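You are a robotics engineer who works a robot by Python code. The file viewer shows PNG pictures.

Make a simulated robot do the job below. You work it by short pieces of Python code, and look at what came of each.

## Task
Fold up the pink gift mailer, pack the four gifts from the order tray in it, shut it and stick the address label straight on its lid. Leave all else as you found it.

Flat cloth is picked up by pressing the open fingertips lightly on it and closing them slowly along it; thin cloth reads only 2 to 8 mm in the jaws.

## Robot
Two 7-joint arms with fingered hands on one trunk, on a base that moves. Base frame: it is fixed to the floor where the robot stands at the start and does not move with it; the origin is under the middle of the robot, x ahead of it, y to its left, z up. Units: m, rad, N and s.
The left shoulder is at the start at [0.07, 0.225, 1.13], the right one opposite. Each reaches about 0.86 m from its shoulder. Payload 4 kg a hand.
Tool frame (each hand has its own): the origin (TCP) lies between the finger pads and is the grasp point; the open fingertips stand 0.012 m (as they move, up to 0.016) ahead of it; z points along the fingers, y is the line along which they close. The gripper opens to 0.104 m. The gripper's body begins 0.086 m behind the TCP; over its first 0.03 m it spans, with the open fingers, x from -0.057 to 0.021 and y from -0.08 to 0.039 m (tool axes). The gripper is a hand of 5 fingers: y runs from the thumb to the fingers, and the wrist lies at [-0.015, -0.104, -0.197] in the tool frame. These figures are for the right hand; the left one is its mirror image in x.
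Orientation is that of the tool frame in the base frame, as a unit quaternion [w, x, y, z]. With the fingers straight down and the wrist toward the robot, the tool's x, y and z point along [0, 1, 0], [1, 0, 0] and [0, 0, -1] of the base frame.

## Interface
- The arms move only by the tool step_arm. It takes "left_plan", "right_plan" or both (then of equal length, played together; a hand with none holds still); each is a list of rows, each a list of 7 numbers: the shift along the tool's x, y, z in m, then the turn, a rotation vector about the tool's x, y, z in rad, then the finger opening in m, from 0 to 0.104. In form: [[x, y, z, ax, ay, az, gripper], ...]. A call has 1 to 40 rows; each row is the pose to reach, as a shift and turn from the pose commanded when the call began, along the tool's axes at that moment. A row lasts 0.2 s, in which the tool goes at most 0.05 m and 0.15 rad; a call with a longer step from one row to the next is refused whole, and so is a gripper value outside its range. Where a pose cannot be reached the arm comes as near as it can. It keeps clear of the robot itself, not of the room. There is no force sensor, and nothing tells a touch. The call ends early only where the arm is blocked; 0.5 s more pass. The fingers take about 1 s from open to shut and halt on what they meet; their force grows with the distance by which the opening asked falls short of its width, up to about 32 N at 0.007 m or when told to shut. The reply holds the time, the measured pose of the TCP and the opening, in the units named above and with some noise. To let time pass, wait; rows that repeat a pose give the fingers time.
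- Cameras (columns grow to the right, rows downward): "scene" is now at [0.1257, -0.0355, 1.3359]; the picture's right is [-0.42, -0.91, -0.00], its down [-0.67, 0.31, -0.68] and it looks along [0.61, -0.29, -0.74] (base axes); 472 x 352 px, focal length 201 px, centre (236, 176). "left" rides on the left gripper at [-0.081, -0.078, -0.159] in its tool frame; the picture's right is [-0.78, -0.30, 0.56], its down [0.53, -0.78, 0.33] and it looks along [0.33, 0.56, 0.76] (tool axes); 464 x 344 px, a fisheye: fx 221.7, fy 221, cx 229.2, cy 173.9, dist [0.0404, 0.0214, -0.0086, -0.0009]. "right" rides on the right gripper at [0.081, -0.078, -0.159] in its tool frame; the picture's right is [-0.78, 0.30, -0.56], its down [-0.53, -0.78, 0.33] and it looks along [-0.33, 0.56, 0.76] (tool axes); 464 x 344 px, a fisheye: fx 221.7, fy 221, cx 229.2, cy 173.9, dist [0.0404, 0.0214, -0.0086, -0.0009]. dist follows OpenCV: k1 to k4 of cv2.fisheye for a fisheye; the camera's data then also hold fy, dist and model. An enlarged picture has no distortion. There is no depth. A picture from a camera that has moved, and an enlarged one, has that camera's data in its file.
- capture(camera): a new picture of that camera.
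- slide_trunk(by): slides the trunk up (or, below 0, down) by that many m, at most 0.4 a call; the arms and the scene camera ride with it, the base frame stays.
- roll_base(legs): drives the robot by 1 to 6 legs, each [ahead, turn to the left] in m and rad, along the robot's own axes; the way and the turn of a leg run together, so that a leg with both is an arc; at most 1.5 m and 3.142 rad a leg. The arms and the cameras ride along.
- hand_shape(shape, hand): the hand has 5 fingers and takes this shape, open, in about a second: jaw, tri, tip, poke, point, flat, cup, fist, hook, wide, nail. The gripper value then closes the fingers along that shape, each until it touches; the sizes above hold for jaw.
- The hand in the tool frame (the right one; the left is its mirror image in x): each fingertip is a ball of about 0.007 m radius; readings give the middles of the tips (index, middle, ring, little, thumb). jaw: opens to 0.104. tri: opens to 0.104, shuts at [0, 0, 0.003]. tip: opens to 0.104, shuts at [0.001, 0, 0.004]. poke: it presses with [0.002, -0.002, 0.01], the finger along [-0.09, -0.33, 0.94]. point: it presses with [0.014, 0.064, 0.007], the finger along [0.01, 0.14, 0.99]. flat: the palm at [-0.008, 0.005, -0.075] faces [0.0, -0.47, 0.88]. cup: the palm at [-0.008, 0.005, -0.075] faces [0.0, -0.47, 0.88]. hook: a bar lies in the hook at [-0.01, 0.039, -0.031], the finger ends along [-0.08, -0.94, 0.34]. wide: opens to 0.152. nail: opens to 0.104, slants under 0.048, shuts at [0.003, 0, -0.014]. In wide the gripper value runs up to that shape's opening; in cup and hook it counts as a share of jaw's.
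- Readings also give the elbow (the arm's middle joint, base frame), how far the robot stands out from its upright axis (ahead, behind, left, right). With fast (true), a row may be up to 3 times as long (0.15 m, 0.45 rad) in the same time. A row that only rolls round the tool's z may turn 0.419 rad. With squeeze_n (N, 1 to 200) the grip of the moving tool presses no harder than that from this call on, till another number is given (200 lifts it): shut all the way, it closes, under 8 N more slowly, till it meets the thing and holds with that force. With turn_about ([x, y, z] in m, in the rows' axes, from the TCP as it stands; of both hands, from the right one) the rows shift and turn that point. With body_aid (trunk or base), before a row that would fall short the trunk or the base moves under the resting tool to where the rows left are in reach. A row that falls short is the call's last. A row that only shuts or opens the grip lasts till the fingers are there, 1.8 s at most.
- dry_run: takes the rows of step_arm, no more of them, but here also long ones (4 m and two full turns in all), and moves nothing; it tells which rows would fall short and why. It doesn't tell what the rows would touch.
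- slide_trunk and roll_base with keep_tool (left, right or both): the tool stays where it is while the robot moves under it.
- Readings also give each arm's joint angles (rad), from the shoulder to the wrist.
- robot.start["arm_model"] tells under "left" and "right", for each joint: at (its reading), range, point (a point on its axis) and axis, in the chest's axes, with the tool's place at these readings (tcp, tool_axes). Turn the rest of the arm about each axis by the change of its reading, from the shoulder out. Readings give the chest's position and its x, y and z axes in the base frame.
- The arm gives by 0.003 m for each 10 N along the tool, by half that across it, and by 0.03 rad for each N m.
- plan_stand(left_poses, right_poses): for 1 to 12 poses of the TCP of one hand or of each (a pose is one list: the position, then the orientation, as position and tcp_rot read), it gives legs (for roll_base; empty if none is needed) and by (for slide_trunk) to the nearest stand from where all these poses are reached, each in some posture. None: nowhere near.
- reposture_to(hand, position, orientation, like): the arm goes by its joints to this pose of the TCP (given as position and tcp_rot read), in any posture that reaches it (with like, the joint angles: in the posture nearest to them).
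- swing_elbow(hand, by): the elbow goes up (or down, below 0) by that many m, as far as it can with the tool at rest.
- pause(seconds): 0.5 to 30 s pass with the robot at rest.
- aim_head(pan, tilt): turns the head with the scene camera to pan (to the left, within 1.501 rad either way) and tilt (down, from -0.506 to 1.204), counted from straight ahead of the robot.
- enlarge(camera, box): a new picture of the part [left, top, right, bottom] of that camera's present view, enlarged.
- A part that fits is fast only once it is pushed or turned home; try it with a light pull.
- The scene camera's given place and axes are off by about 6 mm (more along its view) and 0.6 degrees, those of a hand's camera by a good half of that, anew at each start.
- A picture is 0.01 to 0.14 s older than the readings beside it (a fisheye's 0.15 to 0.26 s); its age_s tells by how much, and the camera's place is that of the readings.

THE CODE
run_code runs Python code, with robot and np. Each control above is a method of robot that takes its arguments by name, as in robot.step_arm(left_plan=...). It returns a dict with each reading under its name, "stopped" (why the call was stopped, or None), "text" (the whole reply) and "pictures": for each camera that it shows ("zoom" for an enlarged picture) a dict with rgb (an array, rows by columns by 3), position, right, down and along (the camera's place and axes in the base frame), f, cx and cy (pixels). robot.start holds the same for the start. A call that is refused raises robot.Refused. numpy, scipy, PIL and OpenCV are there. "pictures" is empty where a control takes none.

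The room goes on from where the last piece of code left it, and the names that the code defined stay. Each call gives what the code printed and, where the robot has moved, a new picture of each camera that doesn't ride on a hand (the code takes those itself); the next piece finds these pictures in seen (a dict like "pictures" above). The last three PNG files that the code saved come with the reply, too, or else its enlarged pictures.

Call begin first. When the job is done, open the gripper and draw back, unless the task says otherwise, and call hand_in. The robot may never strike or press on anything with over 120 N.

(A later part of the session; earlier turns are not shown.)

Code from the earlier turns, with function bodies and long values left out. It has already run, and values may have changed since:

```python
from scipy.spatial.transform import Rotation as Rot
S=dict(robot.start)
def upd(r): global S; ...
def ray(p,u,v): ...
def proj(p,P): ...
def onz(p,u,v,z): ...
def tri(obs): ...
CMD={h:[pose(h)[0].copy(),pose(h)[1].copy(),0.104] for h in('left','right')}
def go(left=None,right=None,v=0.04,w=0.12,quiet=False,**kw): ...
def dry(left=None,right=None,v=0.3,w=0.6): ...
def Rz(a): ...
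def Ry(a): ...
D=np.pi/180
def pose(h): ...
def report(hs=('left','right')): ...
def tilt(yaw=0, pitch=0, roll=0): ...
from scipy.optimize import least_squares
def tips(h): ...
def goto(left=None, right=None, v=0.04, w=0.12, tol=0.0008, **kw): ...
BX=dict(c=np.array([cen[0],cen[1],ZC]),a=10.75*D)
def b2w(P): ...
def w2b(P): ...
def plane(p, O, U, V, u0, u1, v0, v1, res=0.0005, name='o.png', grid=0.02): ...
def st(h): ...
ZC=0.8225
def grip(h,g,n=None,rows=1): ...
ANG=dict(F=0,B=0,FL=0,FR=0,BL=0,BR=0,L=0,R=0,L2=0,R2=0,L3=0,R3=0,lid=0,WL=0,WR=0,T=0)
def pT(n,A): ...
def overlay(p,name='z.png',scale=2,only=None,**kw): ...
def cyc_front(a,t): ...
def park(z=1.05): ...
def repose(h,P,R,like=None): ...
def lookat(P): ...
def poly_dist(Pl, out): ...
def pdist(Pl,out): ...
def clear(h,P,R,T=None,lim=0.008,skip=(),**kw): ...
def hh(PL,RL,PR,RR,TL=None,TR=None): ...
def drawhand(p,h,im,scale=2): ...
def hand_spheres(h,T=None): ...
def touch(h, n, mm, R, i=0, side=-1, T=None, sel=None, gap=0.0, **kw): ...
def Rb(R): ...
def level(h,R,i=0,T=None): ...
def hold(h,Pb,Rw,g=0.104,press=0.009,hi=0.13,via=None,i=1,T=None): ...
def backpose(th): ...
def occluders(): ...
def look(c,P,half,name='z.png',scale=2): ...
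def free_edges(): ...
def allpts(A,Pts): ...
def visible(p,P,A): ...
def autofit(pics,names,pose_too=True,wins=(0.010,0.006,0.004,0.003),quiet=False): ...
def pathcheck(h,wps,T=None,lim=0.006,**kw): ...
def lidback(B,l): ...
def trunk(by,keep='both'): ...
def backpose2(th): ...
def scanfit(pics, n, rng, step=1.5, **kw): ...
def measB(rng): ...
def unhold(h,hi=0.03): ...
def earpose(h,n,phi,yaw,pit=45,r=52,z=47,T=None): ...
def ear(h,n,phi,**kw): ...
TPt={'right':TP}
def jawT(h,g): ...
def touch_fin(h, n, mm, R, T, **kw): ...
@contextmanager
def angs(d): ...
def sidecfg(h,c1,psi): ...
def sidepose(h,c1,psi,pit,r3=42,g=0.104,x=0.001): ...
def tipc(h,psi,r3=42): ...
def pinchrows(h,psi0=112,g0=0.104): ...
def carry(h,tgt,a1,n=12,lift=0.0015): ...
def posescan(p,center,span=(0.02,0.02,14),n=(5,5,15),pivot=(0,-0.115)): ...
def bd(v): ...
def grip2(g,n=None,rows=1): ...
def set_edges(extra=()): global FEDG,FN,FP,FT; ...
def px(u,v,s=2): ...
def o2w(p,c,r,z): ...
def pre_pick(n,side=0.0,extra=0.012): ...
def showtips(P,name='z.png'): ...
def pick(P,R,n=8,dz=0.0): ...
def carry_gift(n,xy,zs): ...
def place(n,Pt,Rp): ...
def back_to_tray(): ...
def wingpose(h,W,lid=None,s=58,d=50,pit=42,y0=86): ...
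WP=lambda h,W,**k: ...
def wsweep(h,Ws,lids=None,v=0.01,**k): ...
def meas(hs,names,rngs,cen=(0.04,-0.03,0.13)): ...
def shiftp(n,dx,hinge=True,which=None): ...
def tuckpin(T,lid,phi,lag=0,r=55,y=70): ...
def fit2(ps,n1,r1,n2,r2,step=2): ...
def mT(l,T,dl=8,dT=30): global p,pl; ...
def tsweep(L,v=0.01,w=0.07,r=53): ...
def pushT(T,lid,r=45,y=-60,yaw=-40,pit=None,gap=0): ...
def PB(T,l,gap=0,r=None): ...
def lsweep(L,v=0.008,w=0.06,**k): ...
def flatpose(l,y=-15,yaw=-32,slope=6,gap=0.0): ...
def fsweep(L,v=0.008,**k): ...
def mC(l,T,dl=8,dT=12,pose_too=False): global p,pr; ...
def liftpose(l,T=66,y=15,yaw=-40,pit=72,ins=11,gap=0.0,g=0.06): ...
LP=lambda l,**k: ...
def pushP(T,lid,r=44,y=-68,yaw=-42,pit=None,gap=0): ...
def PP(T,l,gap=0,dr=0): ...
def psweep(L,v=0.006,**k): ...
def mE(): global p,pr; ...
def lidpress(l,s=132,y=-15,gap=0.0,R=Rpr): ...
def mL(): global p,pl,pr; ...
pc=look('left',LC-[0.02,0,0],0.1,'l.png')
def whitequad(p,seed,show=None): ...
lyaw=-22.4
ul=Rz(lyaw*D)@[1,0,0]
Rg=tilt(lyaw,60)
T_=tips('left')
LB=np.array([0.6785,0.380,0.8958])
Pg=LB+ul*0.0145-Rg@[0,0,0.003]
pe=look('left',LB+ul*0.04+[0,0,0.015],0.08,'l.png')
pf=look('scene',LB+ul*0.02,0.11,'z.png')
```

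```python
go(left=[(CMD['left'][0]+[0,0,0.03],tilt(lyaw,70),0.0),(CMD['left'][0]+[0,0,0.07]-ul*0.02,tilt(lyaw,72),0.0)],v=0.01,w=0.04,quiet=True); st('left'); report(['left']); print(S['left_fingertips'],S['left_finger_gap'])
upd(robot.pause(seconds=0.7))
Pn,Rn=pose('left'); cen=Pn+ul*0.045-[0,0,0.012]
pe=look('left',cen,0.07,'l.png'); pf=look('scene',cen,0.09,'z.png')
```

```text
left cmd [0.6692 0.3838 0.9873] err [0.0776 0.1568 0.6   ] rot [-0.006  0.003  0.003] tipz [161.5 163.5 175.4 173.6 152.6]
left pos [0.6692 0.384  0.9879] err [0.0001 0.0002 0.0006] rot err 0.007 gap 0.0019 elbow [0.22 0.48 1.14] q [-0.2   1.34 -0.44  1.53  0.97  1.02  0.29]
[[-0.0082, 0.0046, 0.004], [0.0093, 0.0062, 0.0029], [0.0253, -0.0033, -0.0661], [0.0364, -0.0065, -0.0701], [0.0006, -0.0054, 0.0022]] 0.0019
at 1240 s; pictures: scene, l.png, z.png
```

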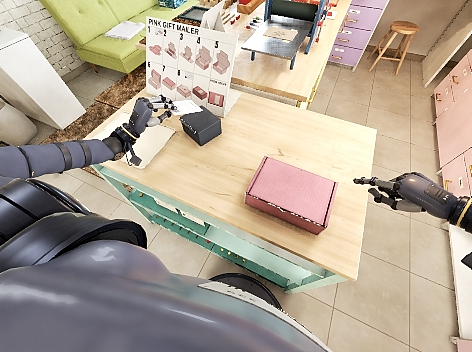

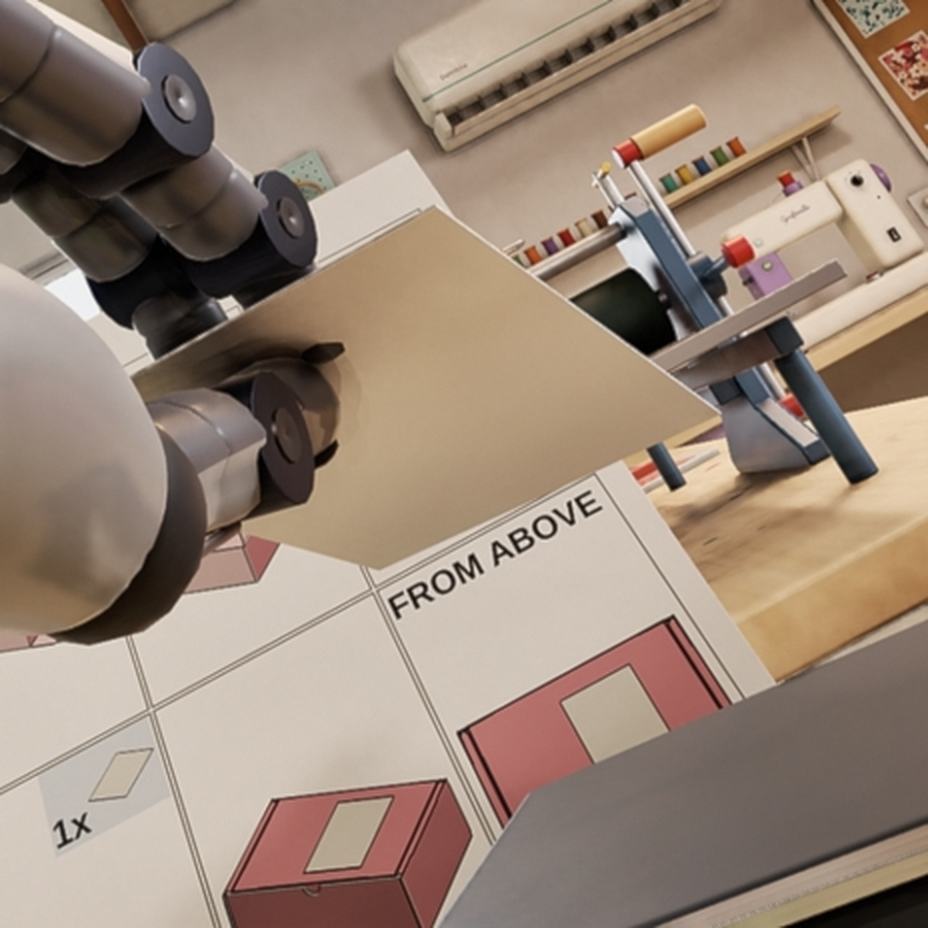

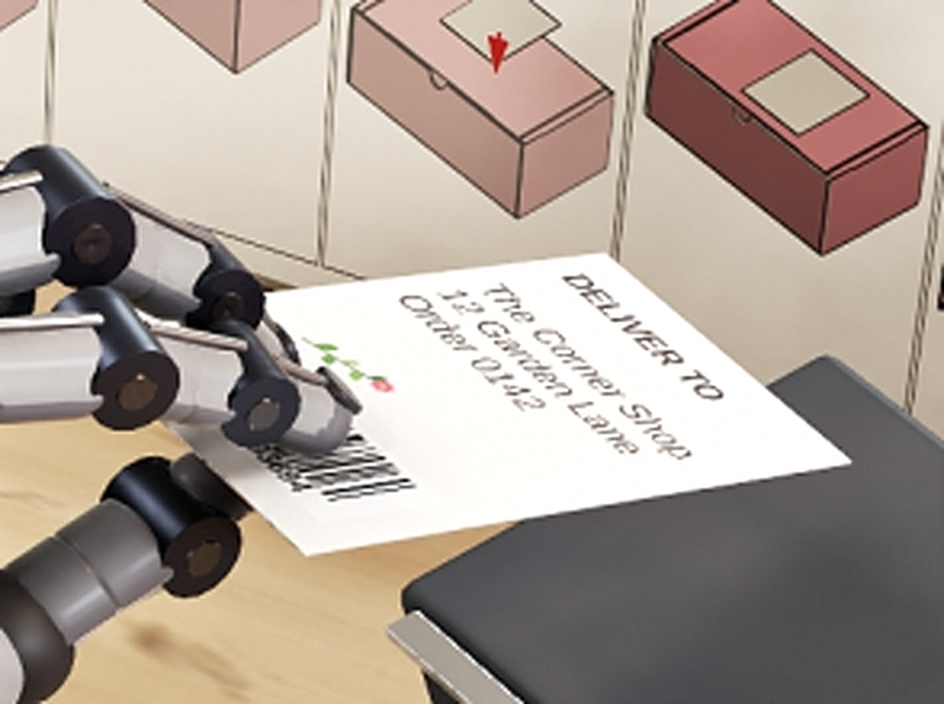

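```python
LL,LW=0.114,0.0755
LCORN={'BR':[-LL/2,-LW/2,0],'TR':[LL/2,-LW/2,0],'TL':[LL/2,LW/2,0],'BL':[-LL/2,LW/2,0]}
def fitlabel(obs,x0):
    def f(x):
        R=Rot.from_rotvec(x[3:]).as_matrix(); res=[]
        for k,p_,u,v in obs:
            o,d=ray(p_,*px(u,v)); X=x[:3]+R@LCORN[k]; res+=list(((X-o)-d*((X-o)@d))*1000)
        return res
    s=least_squares(f,x0); return s.x[:3],Rot.from_rotvec(s.x[3:]).as_matrix(),np.abs(s.fun).max()
ob=[('BR',pe,436,208),('TR',pe,719,413),('TL',pe,381,570),('BR',pf,307,556),('TR',pf,852,462),('TL',pf,607,253)]
c,Rl,e=fitlabel(ob,np.r_[cen,0,0.3,-0.4]); print(c,Rot.from_matrix(Rl).as_euler('ZYX',degrees=True).round(1),e)
Pn,Rn=pose('left'); cT=Rn.T@(c-Pn); RT=Rn.T@Rl; print(cT.round(4),Rot.from_matrix(tilt(0,90).copy()@RT).as_euler('ZYX',degrees=True).round(1))
print(((tips('left')-c)@Rl*1000).round(1)[[0,1,4]])
```

```text
[0.7072 0.3708 0.9741] [-21.4  21.1   2.7] 2.4534403773688873
[ 0.0018 -0.0007  0.0421] [0.7 3.5 2.2]
[[-38.5  -9.5   3.3]
 [-39.5   8.1   4.2]
 [-39.6  -1.   -7.1]]
at 1240 s; pictures: none, as the robot has not moved
```

```python
lookat(np.array([0.60,-0.03,0.89]))
p=look('scene',b2w([0,0,0.07]),0.16,None); pr=look('right',b2w([0,-0.02,0.07]),0.16,None)
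autofit([p,pr],['F'],pose_too=True); overlay(p,'z.png',only=['lid','F','L2','R2']); overlay(pr,'r.png',only=['lid','F','L2','R2'])
def labelpose(slope=18,gap=0.0,xf=0.0585,y=-0.020,dyaw=0.0,zl=0.0770):
    Rl=Rz(BX['a']+dyaw*D)@Ry(slope*D); far=b2w([xf,y,zl+gap]); c=far-Rl@[LL/2,0,0]
    R=Rl@RT.T; return c-R@cT,R
TL3=np.array(S['left_fingertips'])
for sl in(16,19,22):
    P,R=labelpose(sl); print(sl,P.round(3),clear('left',P,R,TL3,0.015))
P,R=labelpose(19,0.03)
wl=[(np.array([0.64,0.25,1.0]),tilt(-20,72),0.0),(np.array([0.60,0.05,0.985]),tilt(-10,73),0.0),(P,R,0.0)]
d=dry(left=wl+[(*labelpose(19),0.0),(labelpose(19)[0]+[-0.04,0,0],R,0.0)])
```

```text
{'F': 88.1} [ 0.6102 -0.0596] -1.3 n 293 med 0.69
16 [ 0.572 -0.08   0.925] [('F', 'thumb1', 8), ('lid', 'thumb2', 14), ('T', 'thumb1', 15)]
19 [ 0.574 -0.08   0.93 ] [('F', 'thumb1', 14)]
22 [ 0.576 -0.08   0.935] []
every row is in reach
left fingertips at the last pose, as now bent (base frame): [[0.482, -0.259, 0.933], [0.488, -0.242, 0.934], [0.428, -0.203, 0.942], [0.428, -0.191, 0.941], [0.48, -0.25, 0.923]]
at 1241 s; pictures: scene, z.png, r.png
```

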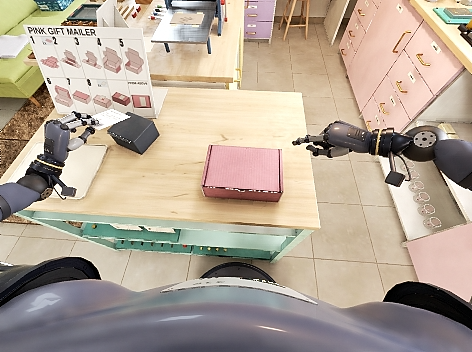

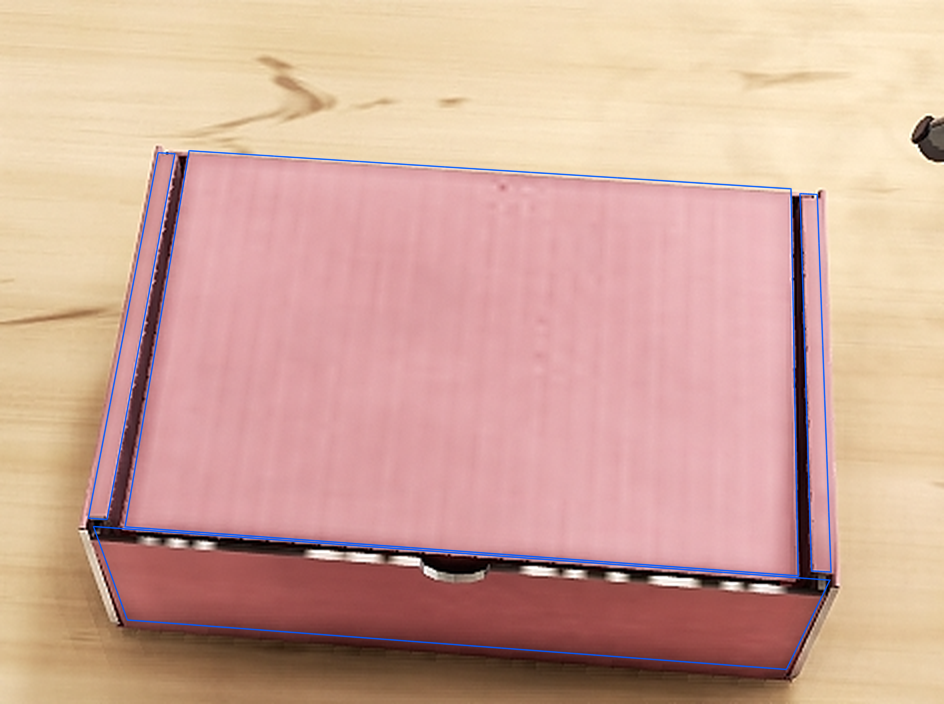

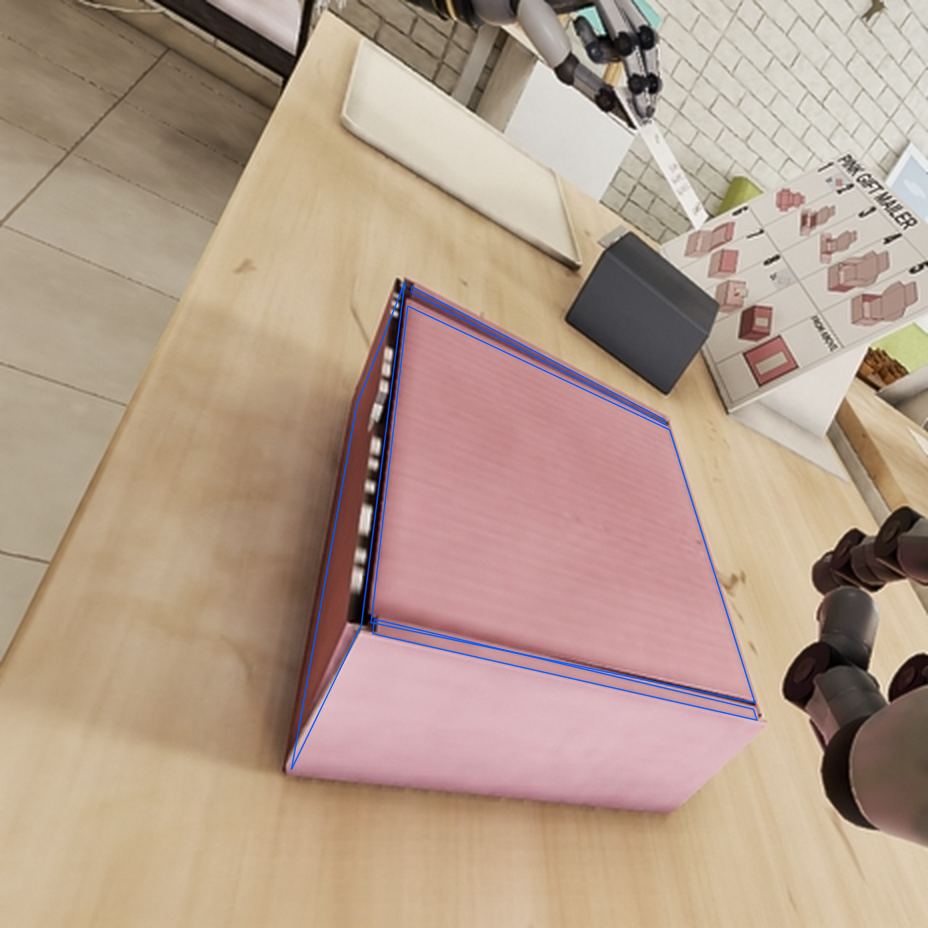

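```python
Lc={k:onz(p,*px(u,v),ZC+z) for k,u,v,z in(('TL',187,153,0.0775),('TR',792,192,0.0775),('BR',797,578,0.0735),('BL',127,529,0.0735))}
for k in Lc: print(k,(w2b(Lc[k])*1000).round(1))
e1=Lc['TL']-Lc['TR']; e2=Lc['BL']-Lc['BR']; e3=Lc['TL']-Lc['BL']; e4=Lc['TR']-Lc['BR']
print([round(np.degrees(np.arctan2(e[1],e[0]))-90,2) for e in(e1,e2)],[round(np.degrees(np.arctan2(e[1],e[0])),2) for e in(e3,e4)],np.mean(list(Lc.values()),0))
ANG['F']=85.5
BX['a']=np.mean([np.arctan2(e[1],e[0])-np.pi/2 for e in(e1,e2)]); m=np.mean(list(Lc.values()),0); BX['c'][:2]=m[:2]-[0.0015,0]
P,R=labelpose(17,0.03); wl[-1]=(P,R,0.0)
go(left=wl,v=0.02,w=0.05,quiet=True); goto(left=wl[-1],v=0.01); upd(robot.pause(seconds=0.7))
print(S['left_fingertips'])
cen=b2w([0.0,-0.02,0.12])
pe=look('left',cen,0.09,'l.png'); pf=look('scene',b2w([0,0,0.09]),0.14,'z.png'); pg=look('right',cen,0.10,'r.png')
```

```text
TL [ 71.7 106.8  77.5]
TR [  71.4 -106.9   77.5]
BR [ -76.8 -105.8   73.5]
BL [-76.7 105.1  73.5]
[np.float64(-1.38), np.float64(-1.32)] [np.float64(-0.65), np.float64(-1.69)] [ 0.6076 -0.0597  0.898 ]
left pos [ 0.5702 -0.081   0.9587] err [ 0.0015 -0.0007  0.002 ] rot err 0.005 gap 0.0 elbow [0.16 0.18 0.9 ] q [-0.22  0.1  -0.9   1.86  0.99  0.92 -1.29]
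[[-0.0091, 0.0057, 0.0027], [0.0085, 0.0041, 0.0025], [0.0253, -0.0033, -0.0661], [0.0364, -0.0065, -0.0701], [0.0001, -0.0058, 0.0028]]
at 1248 s; pictures: scene, l.png, z.png, r.png
```

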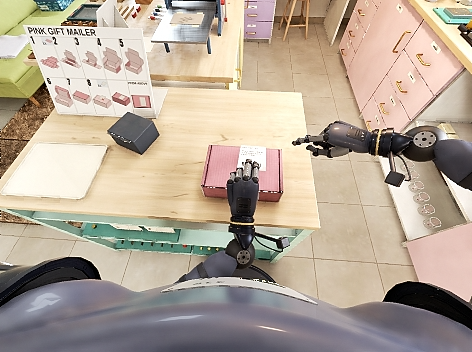

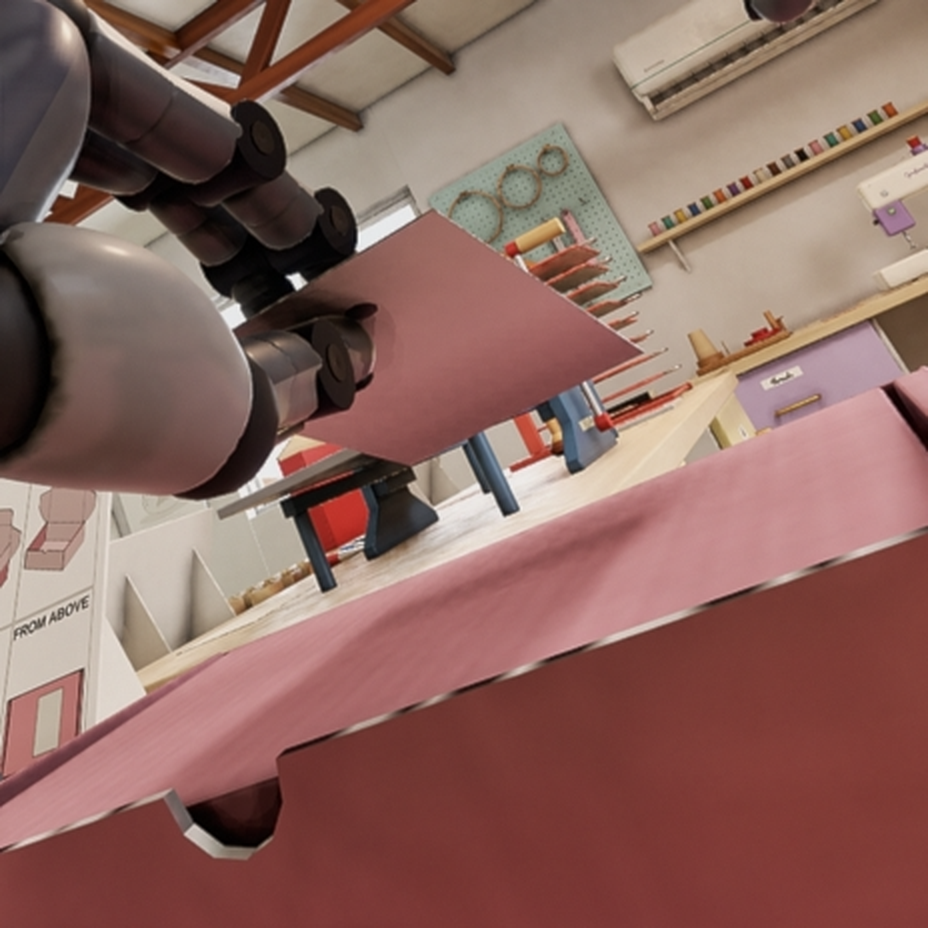

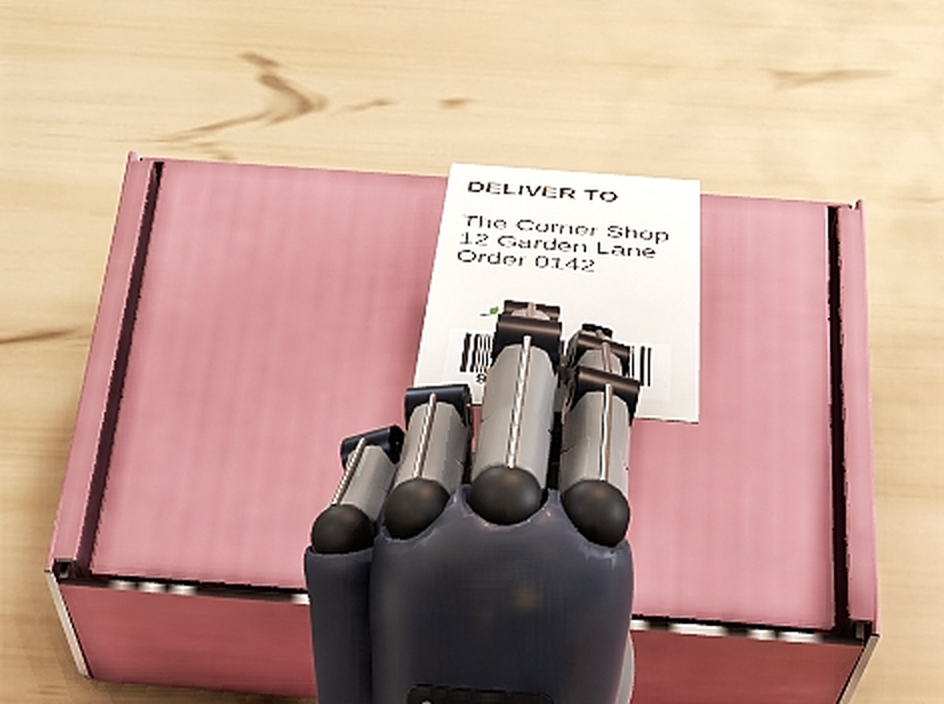

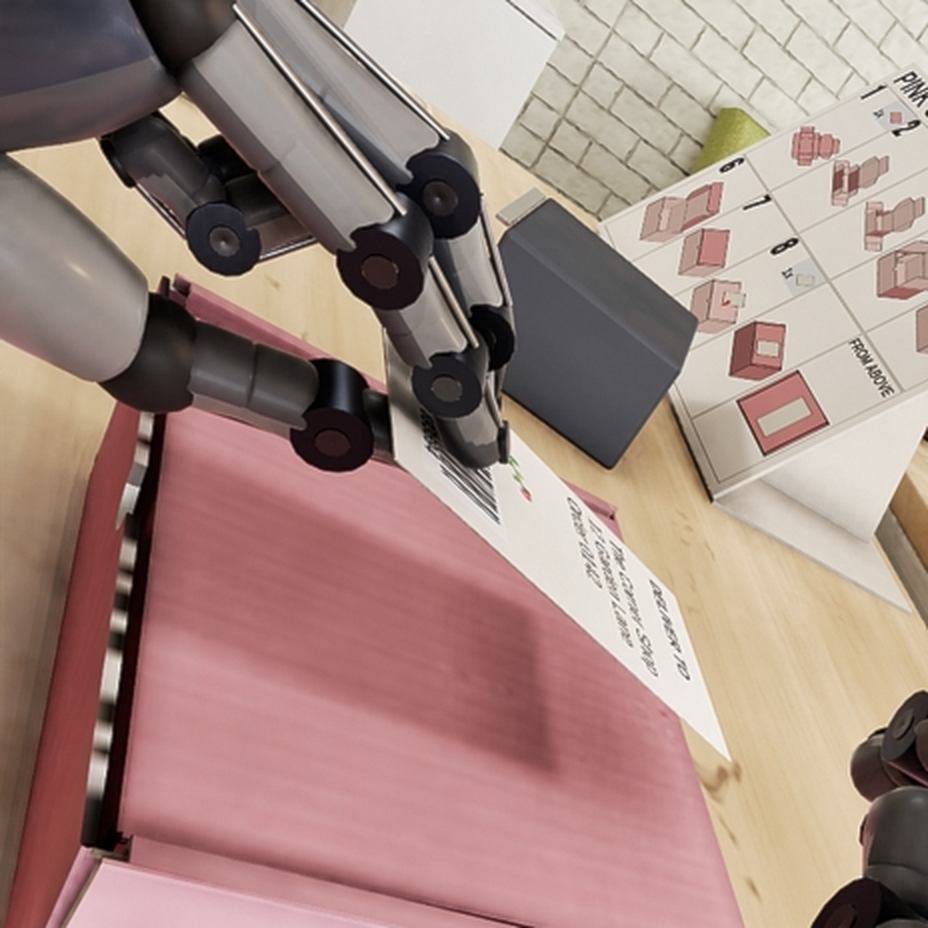

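```python
ob=[('TL',pf,452,164),('TR',pf,700,180),('BR',pf,698,422),('BR',pe,432,209),('TR',pe,643,352),('TL',pe,411,466),('BR',pg,394,459),('TR',pg,732,761),('TL',pg,657,553)]
def showlab(ob):
    c,Rl,e=fitlabel(ob,np.r_[b2w([0,-0.02,0.11]),0,0.3,0])
    print('centre',(w2b(c)*1000).round(1),'ypr',Rot.from_matrix(Rz(-BX['a'])@Rl).as_euler('ZYX',degrees=True).round(2),'res',round(e,1))
    print({k:(w2b(c+Rl@LCORN[k])*1000).round(1).tolist() for k in LCORN}); return c,Rl
c,Rl=showlab(ob); showlab([o for o in ob if o[1] is not pe]); showlab([o for o in ob if o[1] is not pg])
Xj,e=tri([(pe,*px(334,357)),(pg,*px(331,440))]); print('IP',(w2b(Xj)*1000).round(1),e,'radius',35/2/pg['f']*np.linalg.norm(Xj-pg['position'])*1000)
im=plane(pg,b2w([0,-0.02,0]),[0,0,1],bd([-1,0,0]),0.07,0.18,-0.075,0.125,res=0.00025,name='o.png',grid=0.01)
for k,u,v,z in(('TL',163,159,0.0775),('TR',828,207,0.0775),('BR',833,627,0.0735),('BL',91,571,0.0735)): print(k,(w2b(onz(pf,*px(u,v),ZC+z))*1000).round(1))
```

```text
centre [  2.1 -22.5 126.5] ypr [ 0.12 17.55  0.36] res 4.6
{'BR': [-52.3, -60.4, 143.5], 'TR': [56.4, -60.1, 109.1], 'TL': [56.4, 15.3, 109.5], 'BL': [-52.3, 15.1, 143.9]}
centre [  1.9 -24.2 127.3] ypr [ 1.37 17.94  1.95] res 4.5
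{'BR': [-51.9, -63.2, 143.6], 'TR': [56.6, -60.6, 108.5], 'TL': [55.6, 14.8, 111.0], 'BL': [-52.9, 12.3, 146.1]}
centre [  1.7 -21.8 126.3] ypr [-1.71 17.7  -1.43] res 1.7
{'BR': [-53.4, -57.9, 144.6], 'TR': [55.1, -61.1, 109.9], 'TL': [56.8, 14.3, 108.1], 'BL': [-51.8, 17.6, 142.8]}
IP [-53.7 -29.9 126.6] [0.0026, 0.0026] radius 8.522423180452167
TL [ 75.8 107.2  77.5]
TR [  73.6 -106.7   77.5]
BR [ -73.  -105.7   73.5]
BL [-72.5 107.2  73.5]
at 1248 s; pictures: o.png
```

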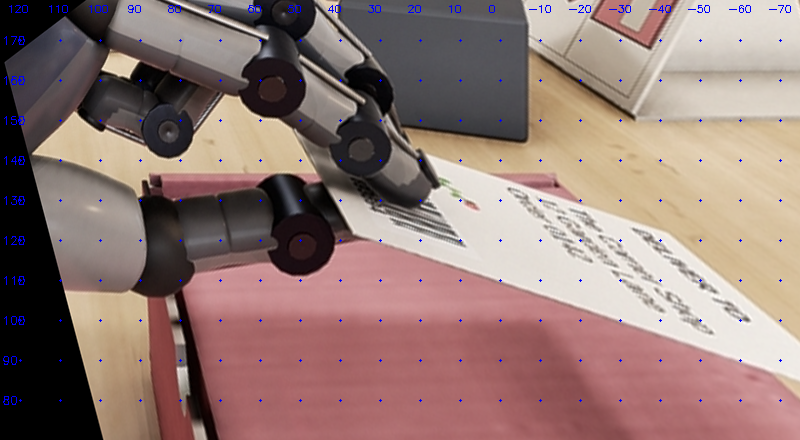

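```python
LPo=lambda gap,**k: labelpose(**{'slope':22,'gap':gap,'xf':0.060,'y':-0.018,**k})
goto(left=[(*LPo(0.025),0.0),(*LPo(0.006),0.0)],v=0.008,w=0.04); upd(robot.pause(seconds=0.7)); st('left')
cen=b2w([0.01,-0.02,0.095])
pe=look('left',cen,0.08,'l.png'); pf=look('scene',b2w([0,0,0.09]),0.13,'z.png'); pg=look('right',cen,0.10,'r.png')
```

```text
left pos [ 0.5711 -0.0779  0.9406] err [-0.0019  0.0004 -0.0003] rot err 0.006 gap 0.0 elbow [0.15 0.18 0.9 ] q [-0.26  0.09 -0.87  1.88  1.07  0.87 -1.35]
left cmd [ 0.573  -0.0784  0.9409] err [-1.6967  0.6237 -0.6094] rot [0.002 0.009 0.001] tipz [114.  115.6 127.9 125.7 104.4]
at 1251 s; pictures: scene, l.png, z.png, r.png
```

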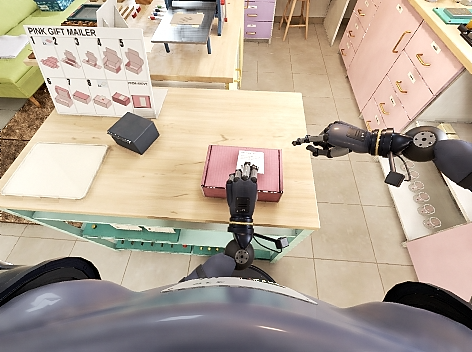

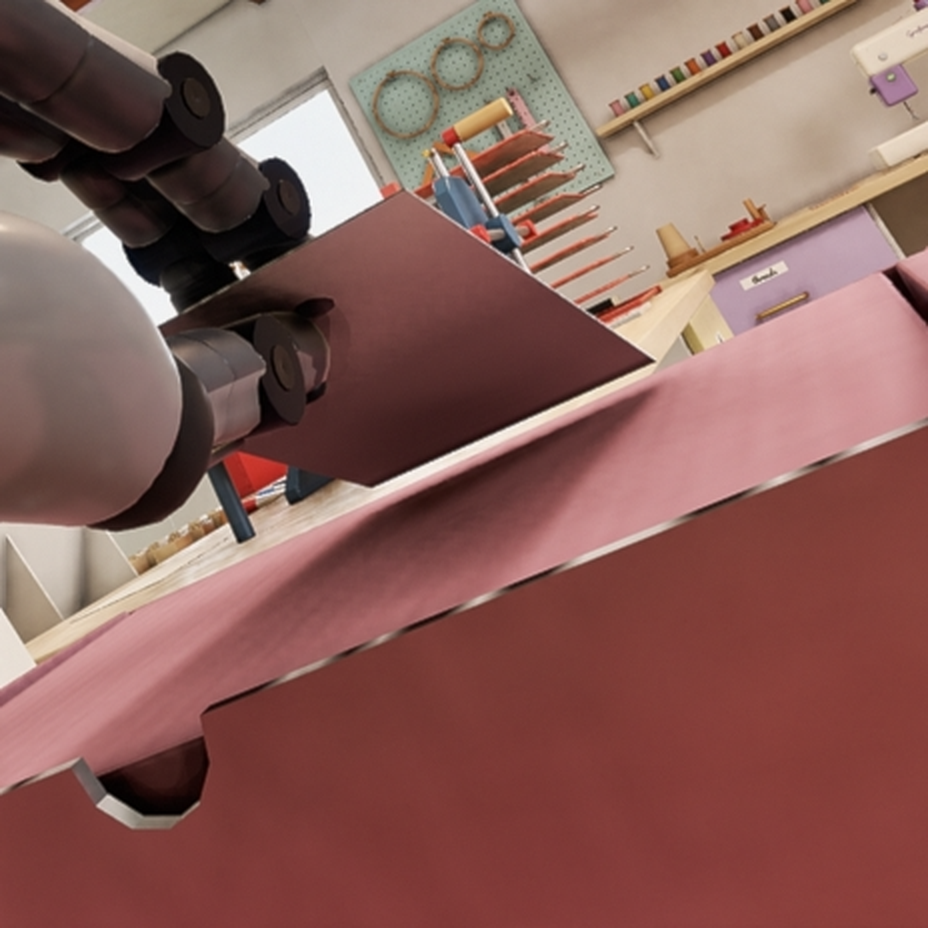

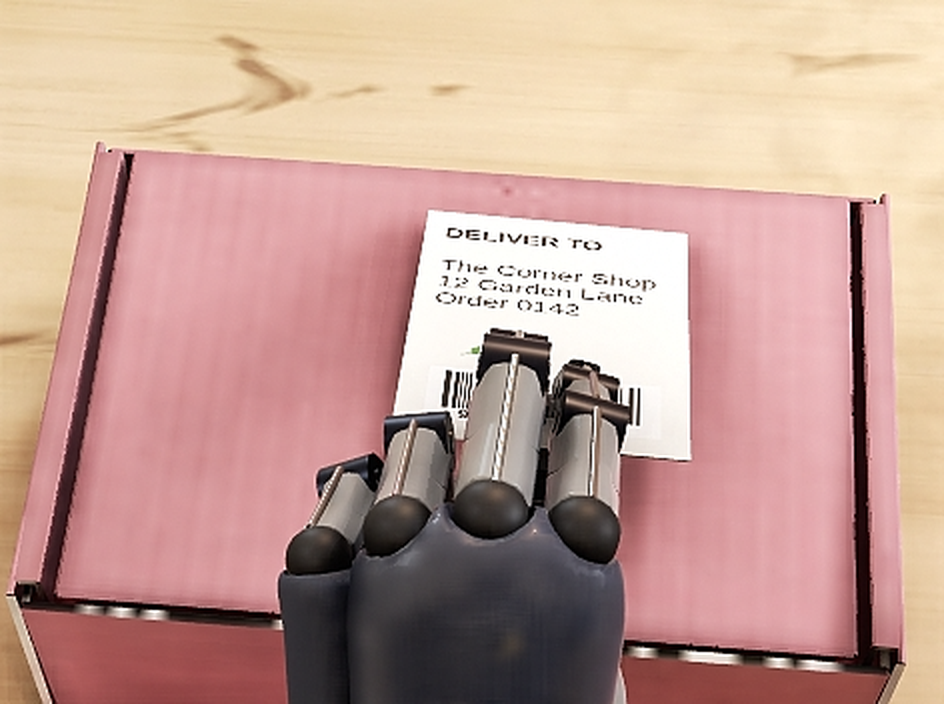

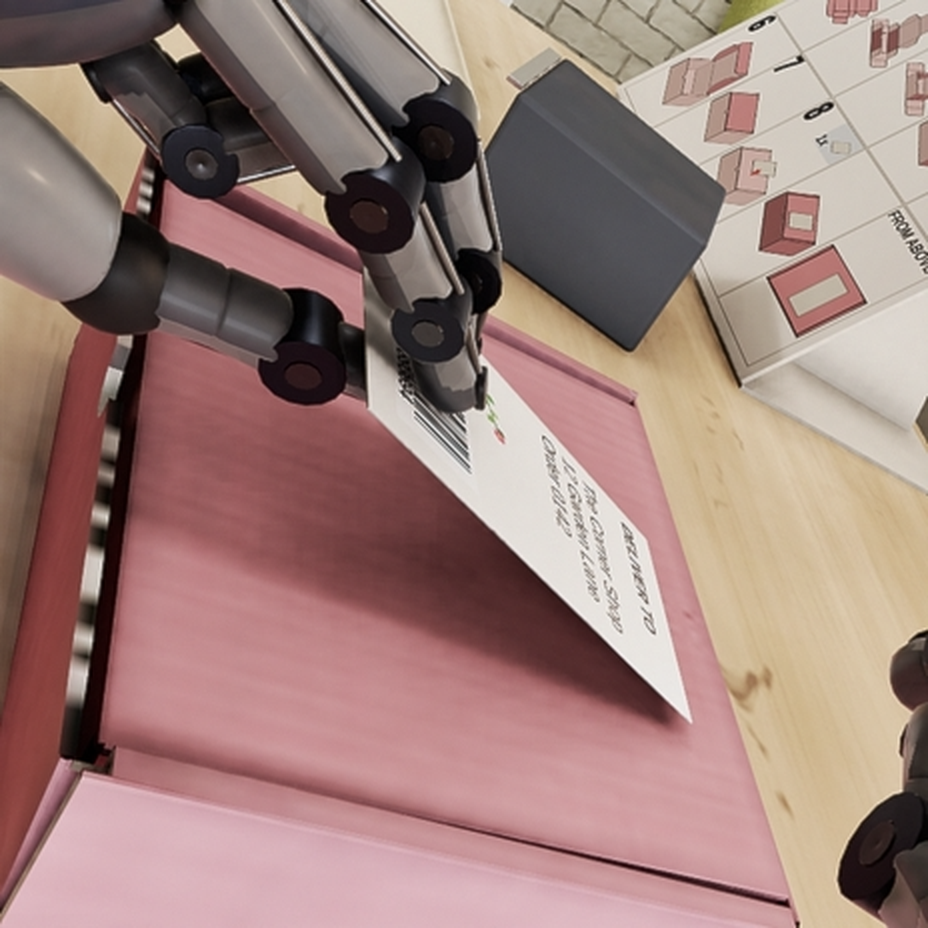

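```python
ob=[('TL',pf,428,210),('TR',pf,687,233),('BR',pf,691,460),('BR',pe,408,190),('TR',pe,655,362),('TL',pe,371,487),('BR',pg,368,404),('TR',pg,692,723),('TL',pg,628,509)]
c,Rl=showlab(ob); showlab([o for o in ob if o[1] is not pe]); showlab([o for o in ob if o[1] is not pg])
for k,u,v,z in(('TL',134,153,0.0775),('TR',848,202,0.0775),('BR',855,654,0.0735),('BL',55,597,0.0735)): print('lid',k,(w2b(onz(pf,*px(u,v),ZC+z))*1000).round(1))
for k,a,b in(('TL',(428,210),(371,487)),('TR',(687,233),(655,362)),('BR',(691,460),(408,190))):
    Xk,e=tri([(pf,*px(*a)),(pe,*px(*b))]); print(k,(w2b(Xk)*1000).round(1),e)
for k,a,b in(('lidTR',(848,202),(885,274)),('lidTL',(134,153),(130,614))):
    Xk,e=tri([(pf,*px(*a)),(pe,*px(*b))]); print(k,(w2b(Xk)*1000).round(1),e)
for k,u,v,z in(('TL',628,509,0.085),('TR',692,723,0.084),('lidTL',632,403,0.0775),('lidTR',786,900,0.0775),('lidBR',104,740,0.0735)): print('right cam',k,(w2b(onz(pg,*px(u,v),ZC+z))*1000).round(1))
```

```text
centre [  3.9 -19.1 104.1] ypr [ 0.39 23.06  1.5 ] res 3.7
{'BR': [-48.6, -57.2, 125.5], 'TR': [56.3, -56.5, 80.9], 'TL': [56.5, 19.0, 82.7], 'BL': [-48.4, 18.3, 127.4]}
centre [  3.3 -20.3 105.5] ypr [ 1.1 23.4  2.1] res 3.4
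{'BR': [-48.8, -59.1, 126.9], 'TR': [55.8, -57.1, 81.6], 'TL': [55.4, 18.4, 84.2], 'BL': [-49.2, 16.4, 129.5]}
centre [  4.1 -18.8 103.6] ypr [-0.86 23.04  0.89] res 1.2
{'BR': [-49.1, -55.7, 125.3], 'TR': [55.8, -57.3, 80.7], 'TL': [57.3, 18.2, 81.8], 'BL': [-47.6, 19.7, 126.4]}
lid TL [ 74.8 106.9  77.5]
lid TR [  73.5 -106.    77.5]
lid BR [ -72.8 -105.5   73.5]
lid BL [-73.3 107.3  73.5]
TL [56.4 17.8 82.3] [0.0009, 0.0009]
TR [ 55.2 -57.4  81. ] [0.0012, 0.0012]
BR [-48.3 -55.5 124.9] [0.0007, 0.0007]
lidTR [  74.8 -106.    75.7] [0.0004, 0.0004]
lidTL [ 72.4 108.3  78.2] [0.0023, 0.0023]
right cam TL [52.7 22.4 85. ]
right cam TR [ 55.  -63.5  84. ]
right cam lidTL [ 76.2 107.   77.5]
right cam lidTR [  75.9 -109.5   77.5]
right cam lidBR [ -70.4 -107.4   73.5]
at 1251 s; pictures: none, as the robot has not moved
```

```python
P,R=CMD['left'][0].copy(),CMD['left'][1].copy()
piv=b2w([0.004,-0.019,0.104]); dR=Rz(0.9*D)@Rot.from_rotvec(bd([1,0,0])*-0.7*D).as_matrix()
P2=piv+dR@(P-piv)+bd([0.0015,0,-0.001]); R2=dR@R
Rq=Rb(tilt(82,14))
def rtip(x,y,z): return b2w([x,y,z])-Rq@TPt['right'][0]
wr=[(rtip(0.049,-0.05,0.135),Rq,0.0),(rtip(0.049,-0.020,0.110),Rq,0.0)]
print(hh(P2,R2,rtip(0.049,-0.020,0.085),Rq,TL3,TPt['right']))
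goto(left=(P2,R2,0.0),right=wr,v=0.02); upd(robot.pause(seconds=0.7)); st('left')
pe=look('left',cen,0.08,'l.png'); pf=look('scene',b2w([0,0,0.09]),0.13,'z.png'); pg=look('right',cen,0.08,'r.png')
```

```text
('index_tip', 'index1', 57)
left pos [ 0.5739 -0.0808  0.9423] err [-0.0007 -0.002   0.0024] rot err 0.001 gap 0.0 elbow [0.15 0.17 0.9 ] q [-0.25  0.07 -0.88  1.86  1.06  0.89 -1.34]
right pos [ 0.6583 -0.1433  0.9158] err [-0.0002 -0.0002 -0.0011] rot err 0.006 gap 0.0 elbow [ 0.43 -0.51  1.1 ] q [ 1.    0.81 -1.23  1.72  1.77 -0.82 -0.81]
left cmd [ 0.5745 -0.0788  0.9399] err [-0.4778 -1.9196  2.2866] rot [-0.    -0.001 -0.001] tipz [116.1 116.3 129.2 126.8 106.6]
at 1254 s; pictures: scene, l.png, z.png, r.png
```

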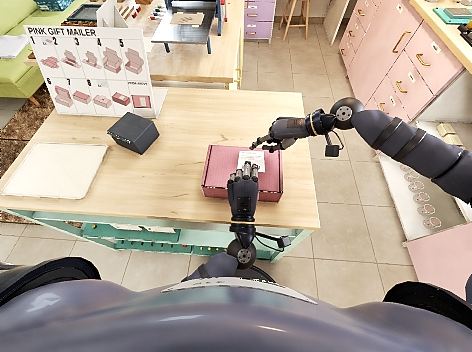

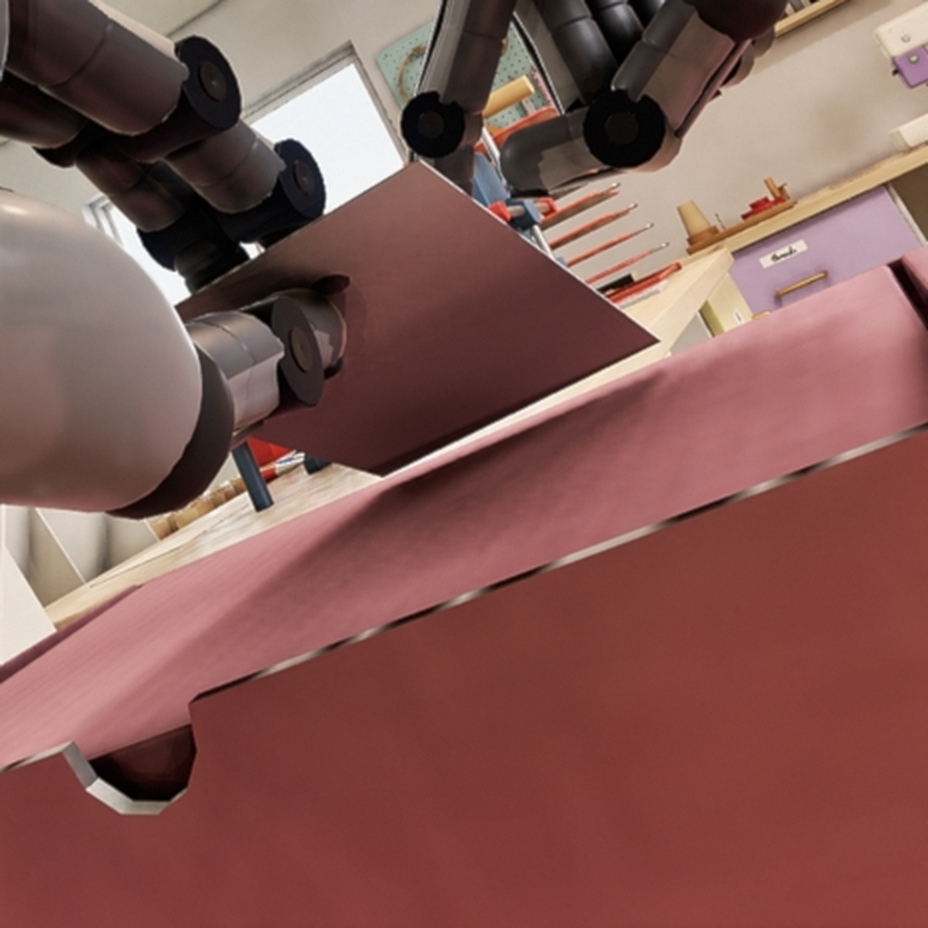

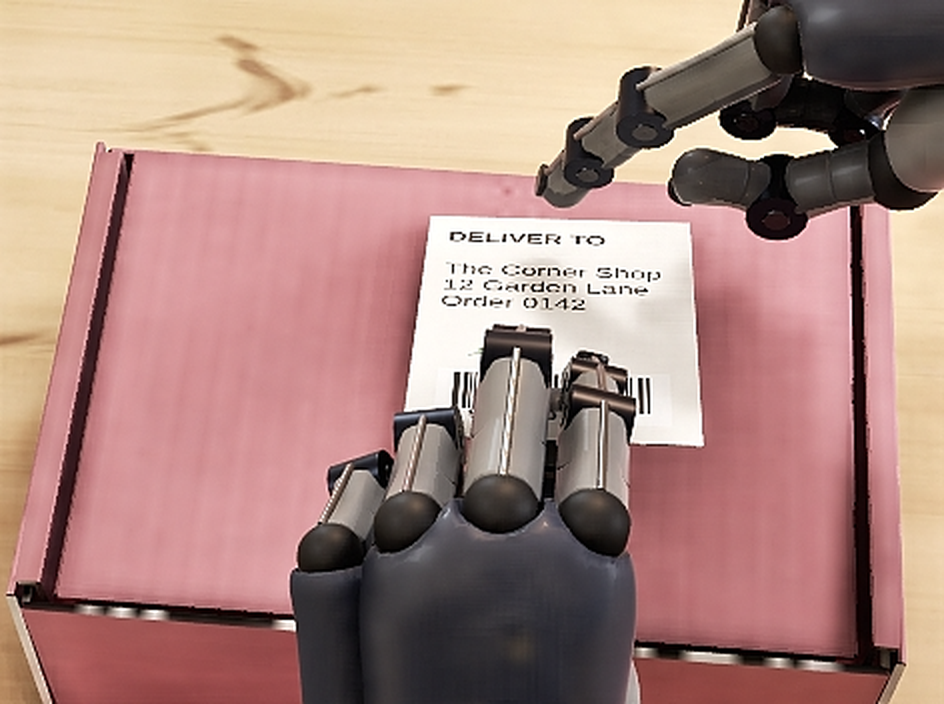

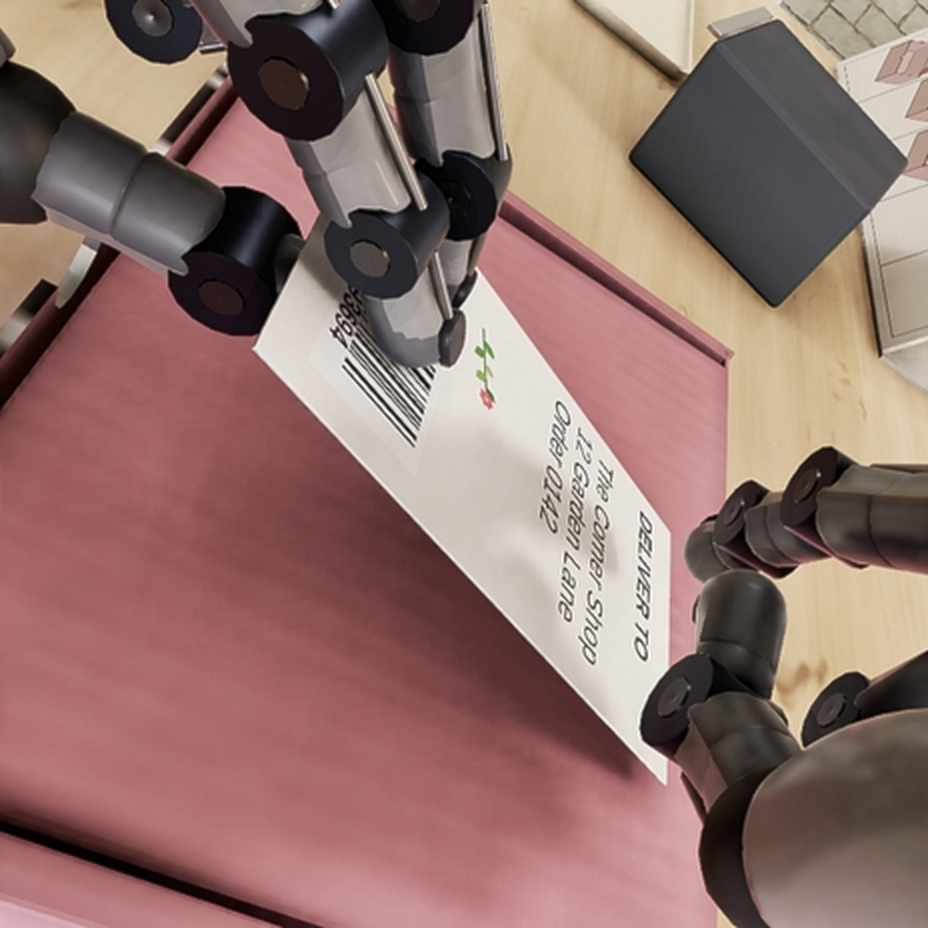

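```python
def labrel(sc,lf):
    Xs={}
    for k in sc:
        Xk,e=tri([(pf,*px(*sc[k])),(pe,*px(*lf[k]))]); Xs[k]=w2b(Xk)*1000; print(k,Xs[k].round(1),e)
    a=Xs['TL']-Xs['TR']; b=Xs['TR']-Xs['BR']
    print('yaw far',np.degrees(np.arctan2(-a[0],a[1])).round(2),'yaw side',np.degrees(np.arctan2(b[1],b[0])).round(2),'roll',np.degrees(a[2]/a[1]).round(2),'mid',((Xs['TL']+Xs['TR'])/2).round(1))
labrel({'TL':(431,216),'TR':(691,222),'BR':(704,446)},{'BR':(414,161),'TR':(659,342),'TL':(384,476)})
for k,u,v,z in(('TL',670,531,0.0805),('TR',666,784,0.085),('lidTL',726,369,0.0775),('lid',717,927,0.0775)): print('right cam',k,(w2b(onz(pg,*px(u,v),ZC+z))*1000).round(1))
showlab([('TL',pf,431,216),('TR',pf,691,222),('BR',pf,704,446),('BR',pe,414,161),('TR',pe,659,342),('TL',pe,384,476),('BR',pg,252,348),('TR',pg,666,784),('TL',pg,670,531)]);
```

```text
TL [54.8 16.3 82.2] [0.0002, 0.0002]
TR [ 56.5 -58.2  84.8] [0.001, 0.001]
BR [-46.7 -58.  129.4] [0.0009, 0.0009]
yaw far 1.3 yaw side -0.11 roll -2.0 mid [ 55.6 -21.   83.5]
right cam TL [60.  18.4 80.5]
right cam TR [ 60.4 -59.   85. ]
right cam lidTL [ 78.9 109.2  77.5]
right cam lid [ 80.1 -79.8  77.5]
centre [  6.7 -20.5 104.9] ypr [ 0.11 23.38 -2.39] res 2.6
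{'BR': [-44.9, -58.4, 129.0], 'TR': [59.7, -58.2, 83.8], 'TL': [58.3, 17.3, 80.9], 'BL': [-46.3, 17.1, 126.1]}
at 1254 s; pictures: none, as the robot has not moved
```

```python
def nudge(dx=0,dy=0,dz=0,roll=0,yaw=0,piv=(0.056,-0.021,0.082)):
    P,R=CMD['left'][0].copy(),CMD['left'][1].copy(); pv=b2w(piv)
    dR=Rz(yaw*D)@Rot.from_rotvec(bd([1,0,0])*roll*D).as_matrix()
    go(left=(pv+dR@(P-pv)+bd([dx,dy,dz]),dR@R,0.0),v=0.002,w=0.01,quiet=True); upd(robot.pause(seconds=0.7)); st('left')
def shots():
    global pe,pf,pg
    pe=look('left',cen,0.08,'l.png'); pf=look('scene',b2w([0,0,0.09]),0.13,'z.png'); pg=look('right',cen,0.08,'r.png')
nudge(dz=-0.002,roll=1.7,dy=0.0005); shots()
```

```text
left cmd [ 0.5745 -0.0793  0.9379] err [-1.0352 -1.2478 -0.133 ] rot [ 0.004 -0.001 -0.009] tipz [111.5 112.8 125.6 123.5 101.5]
at 1256 s; pictures: scene, l.png, z.png, r.png
```

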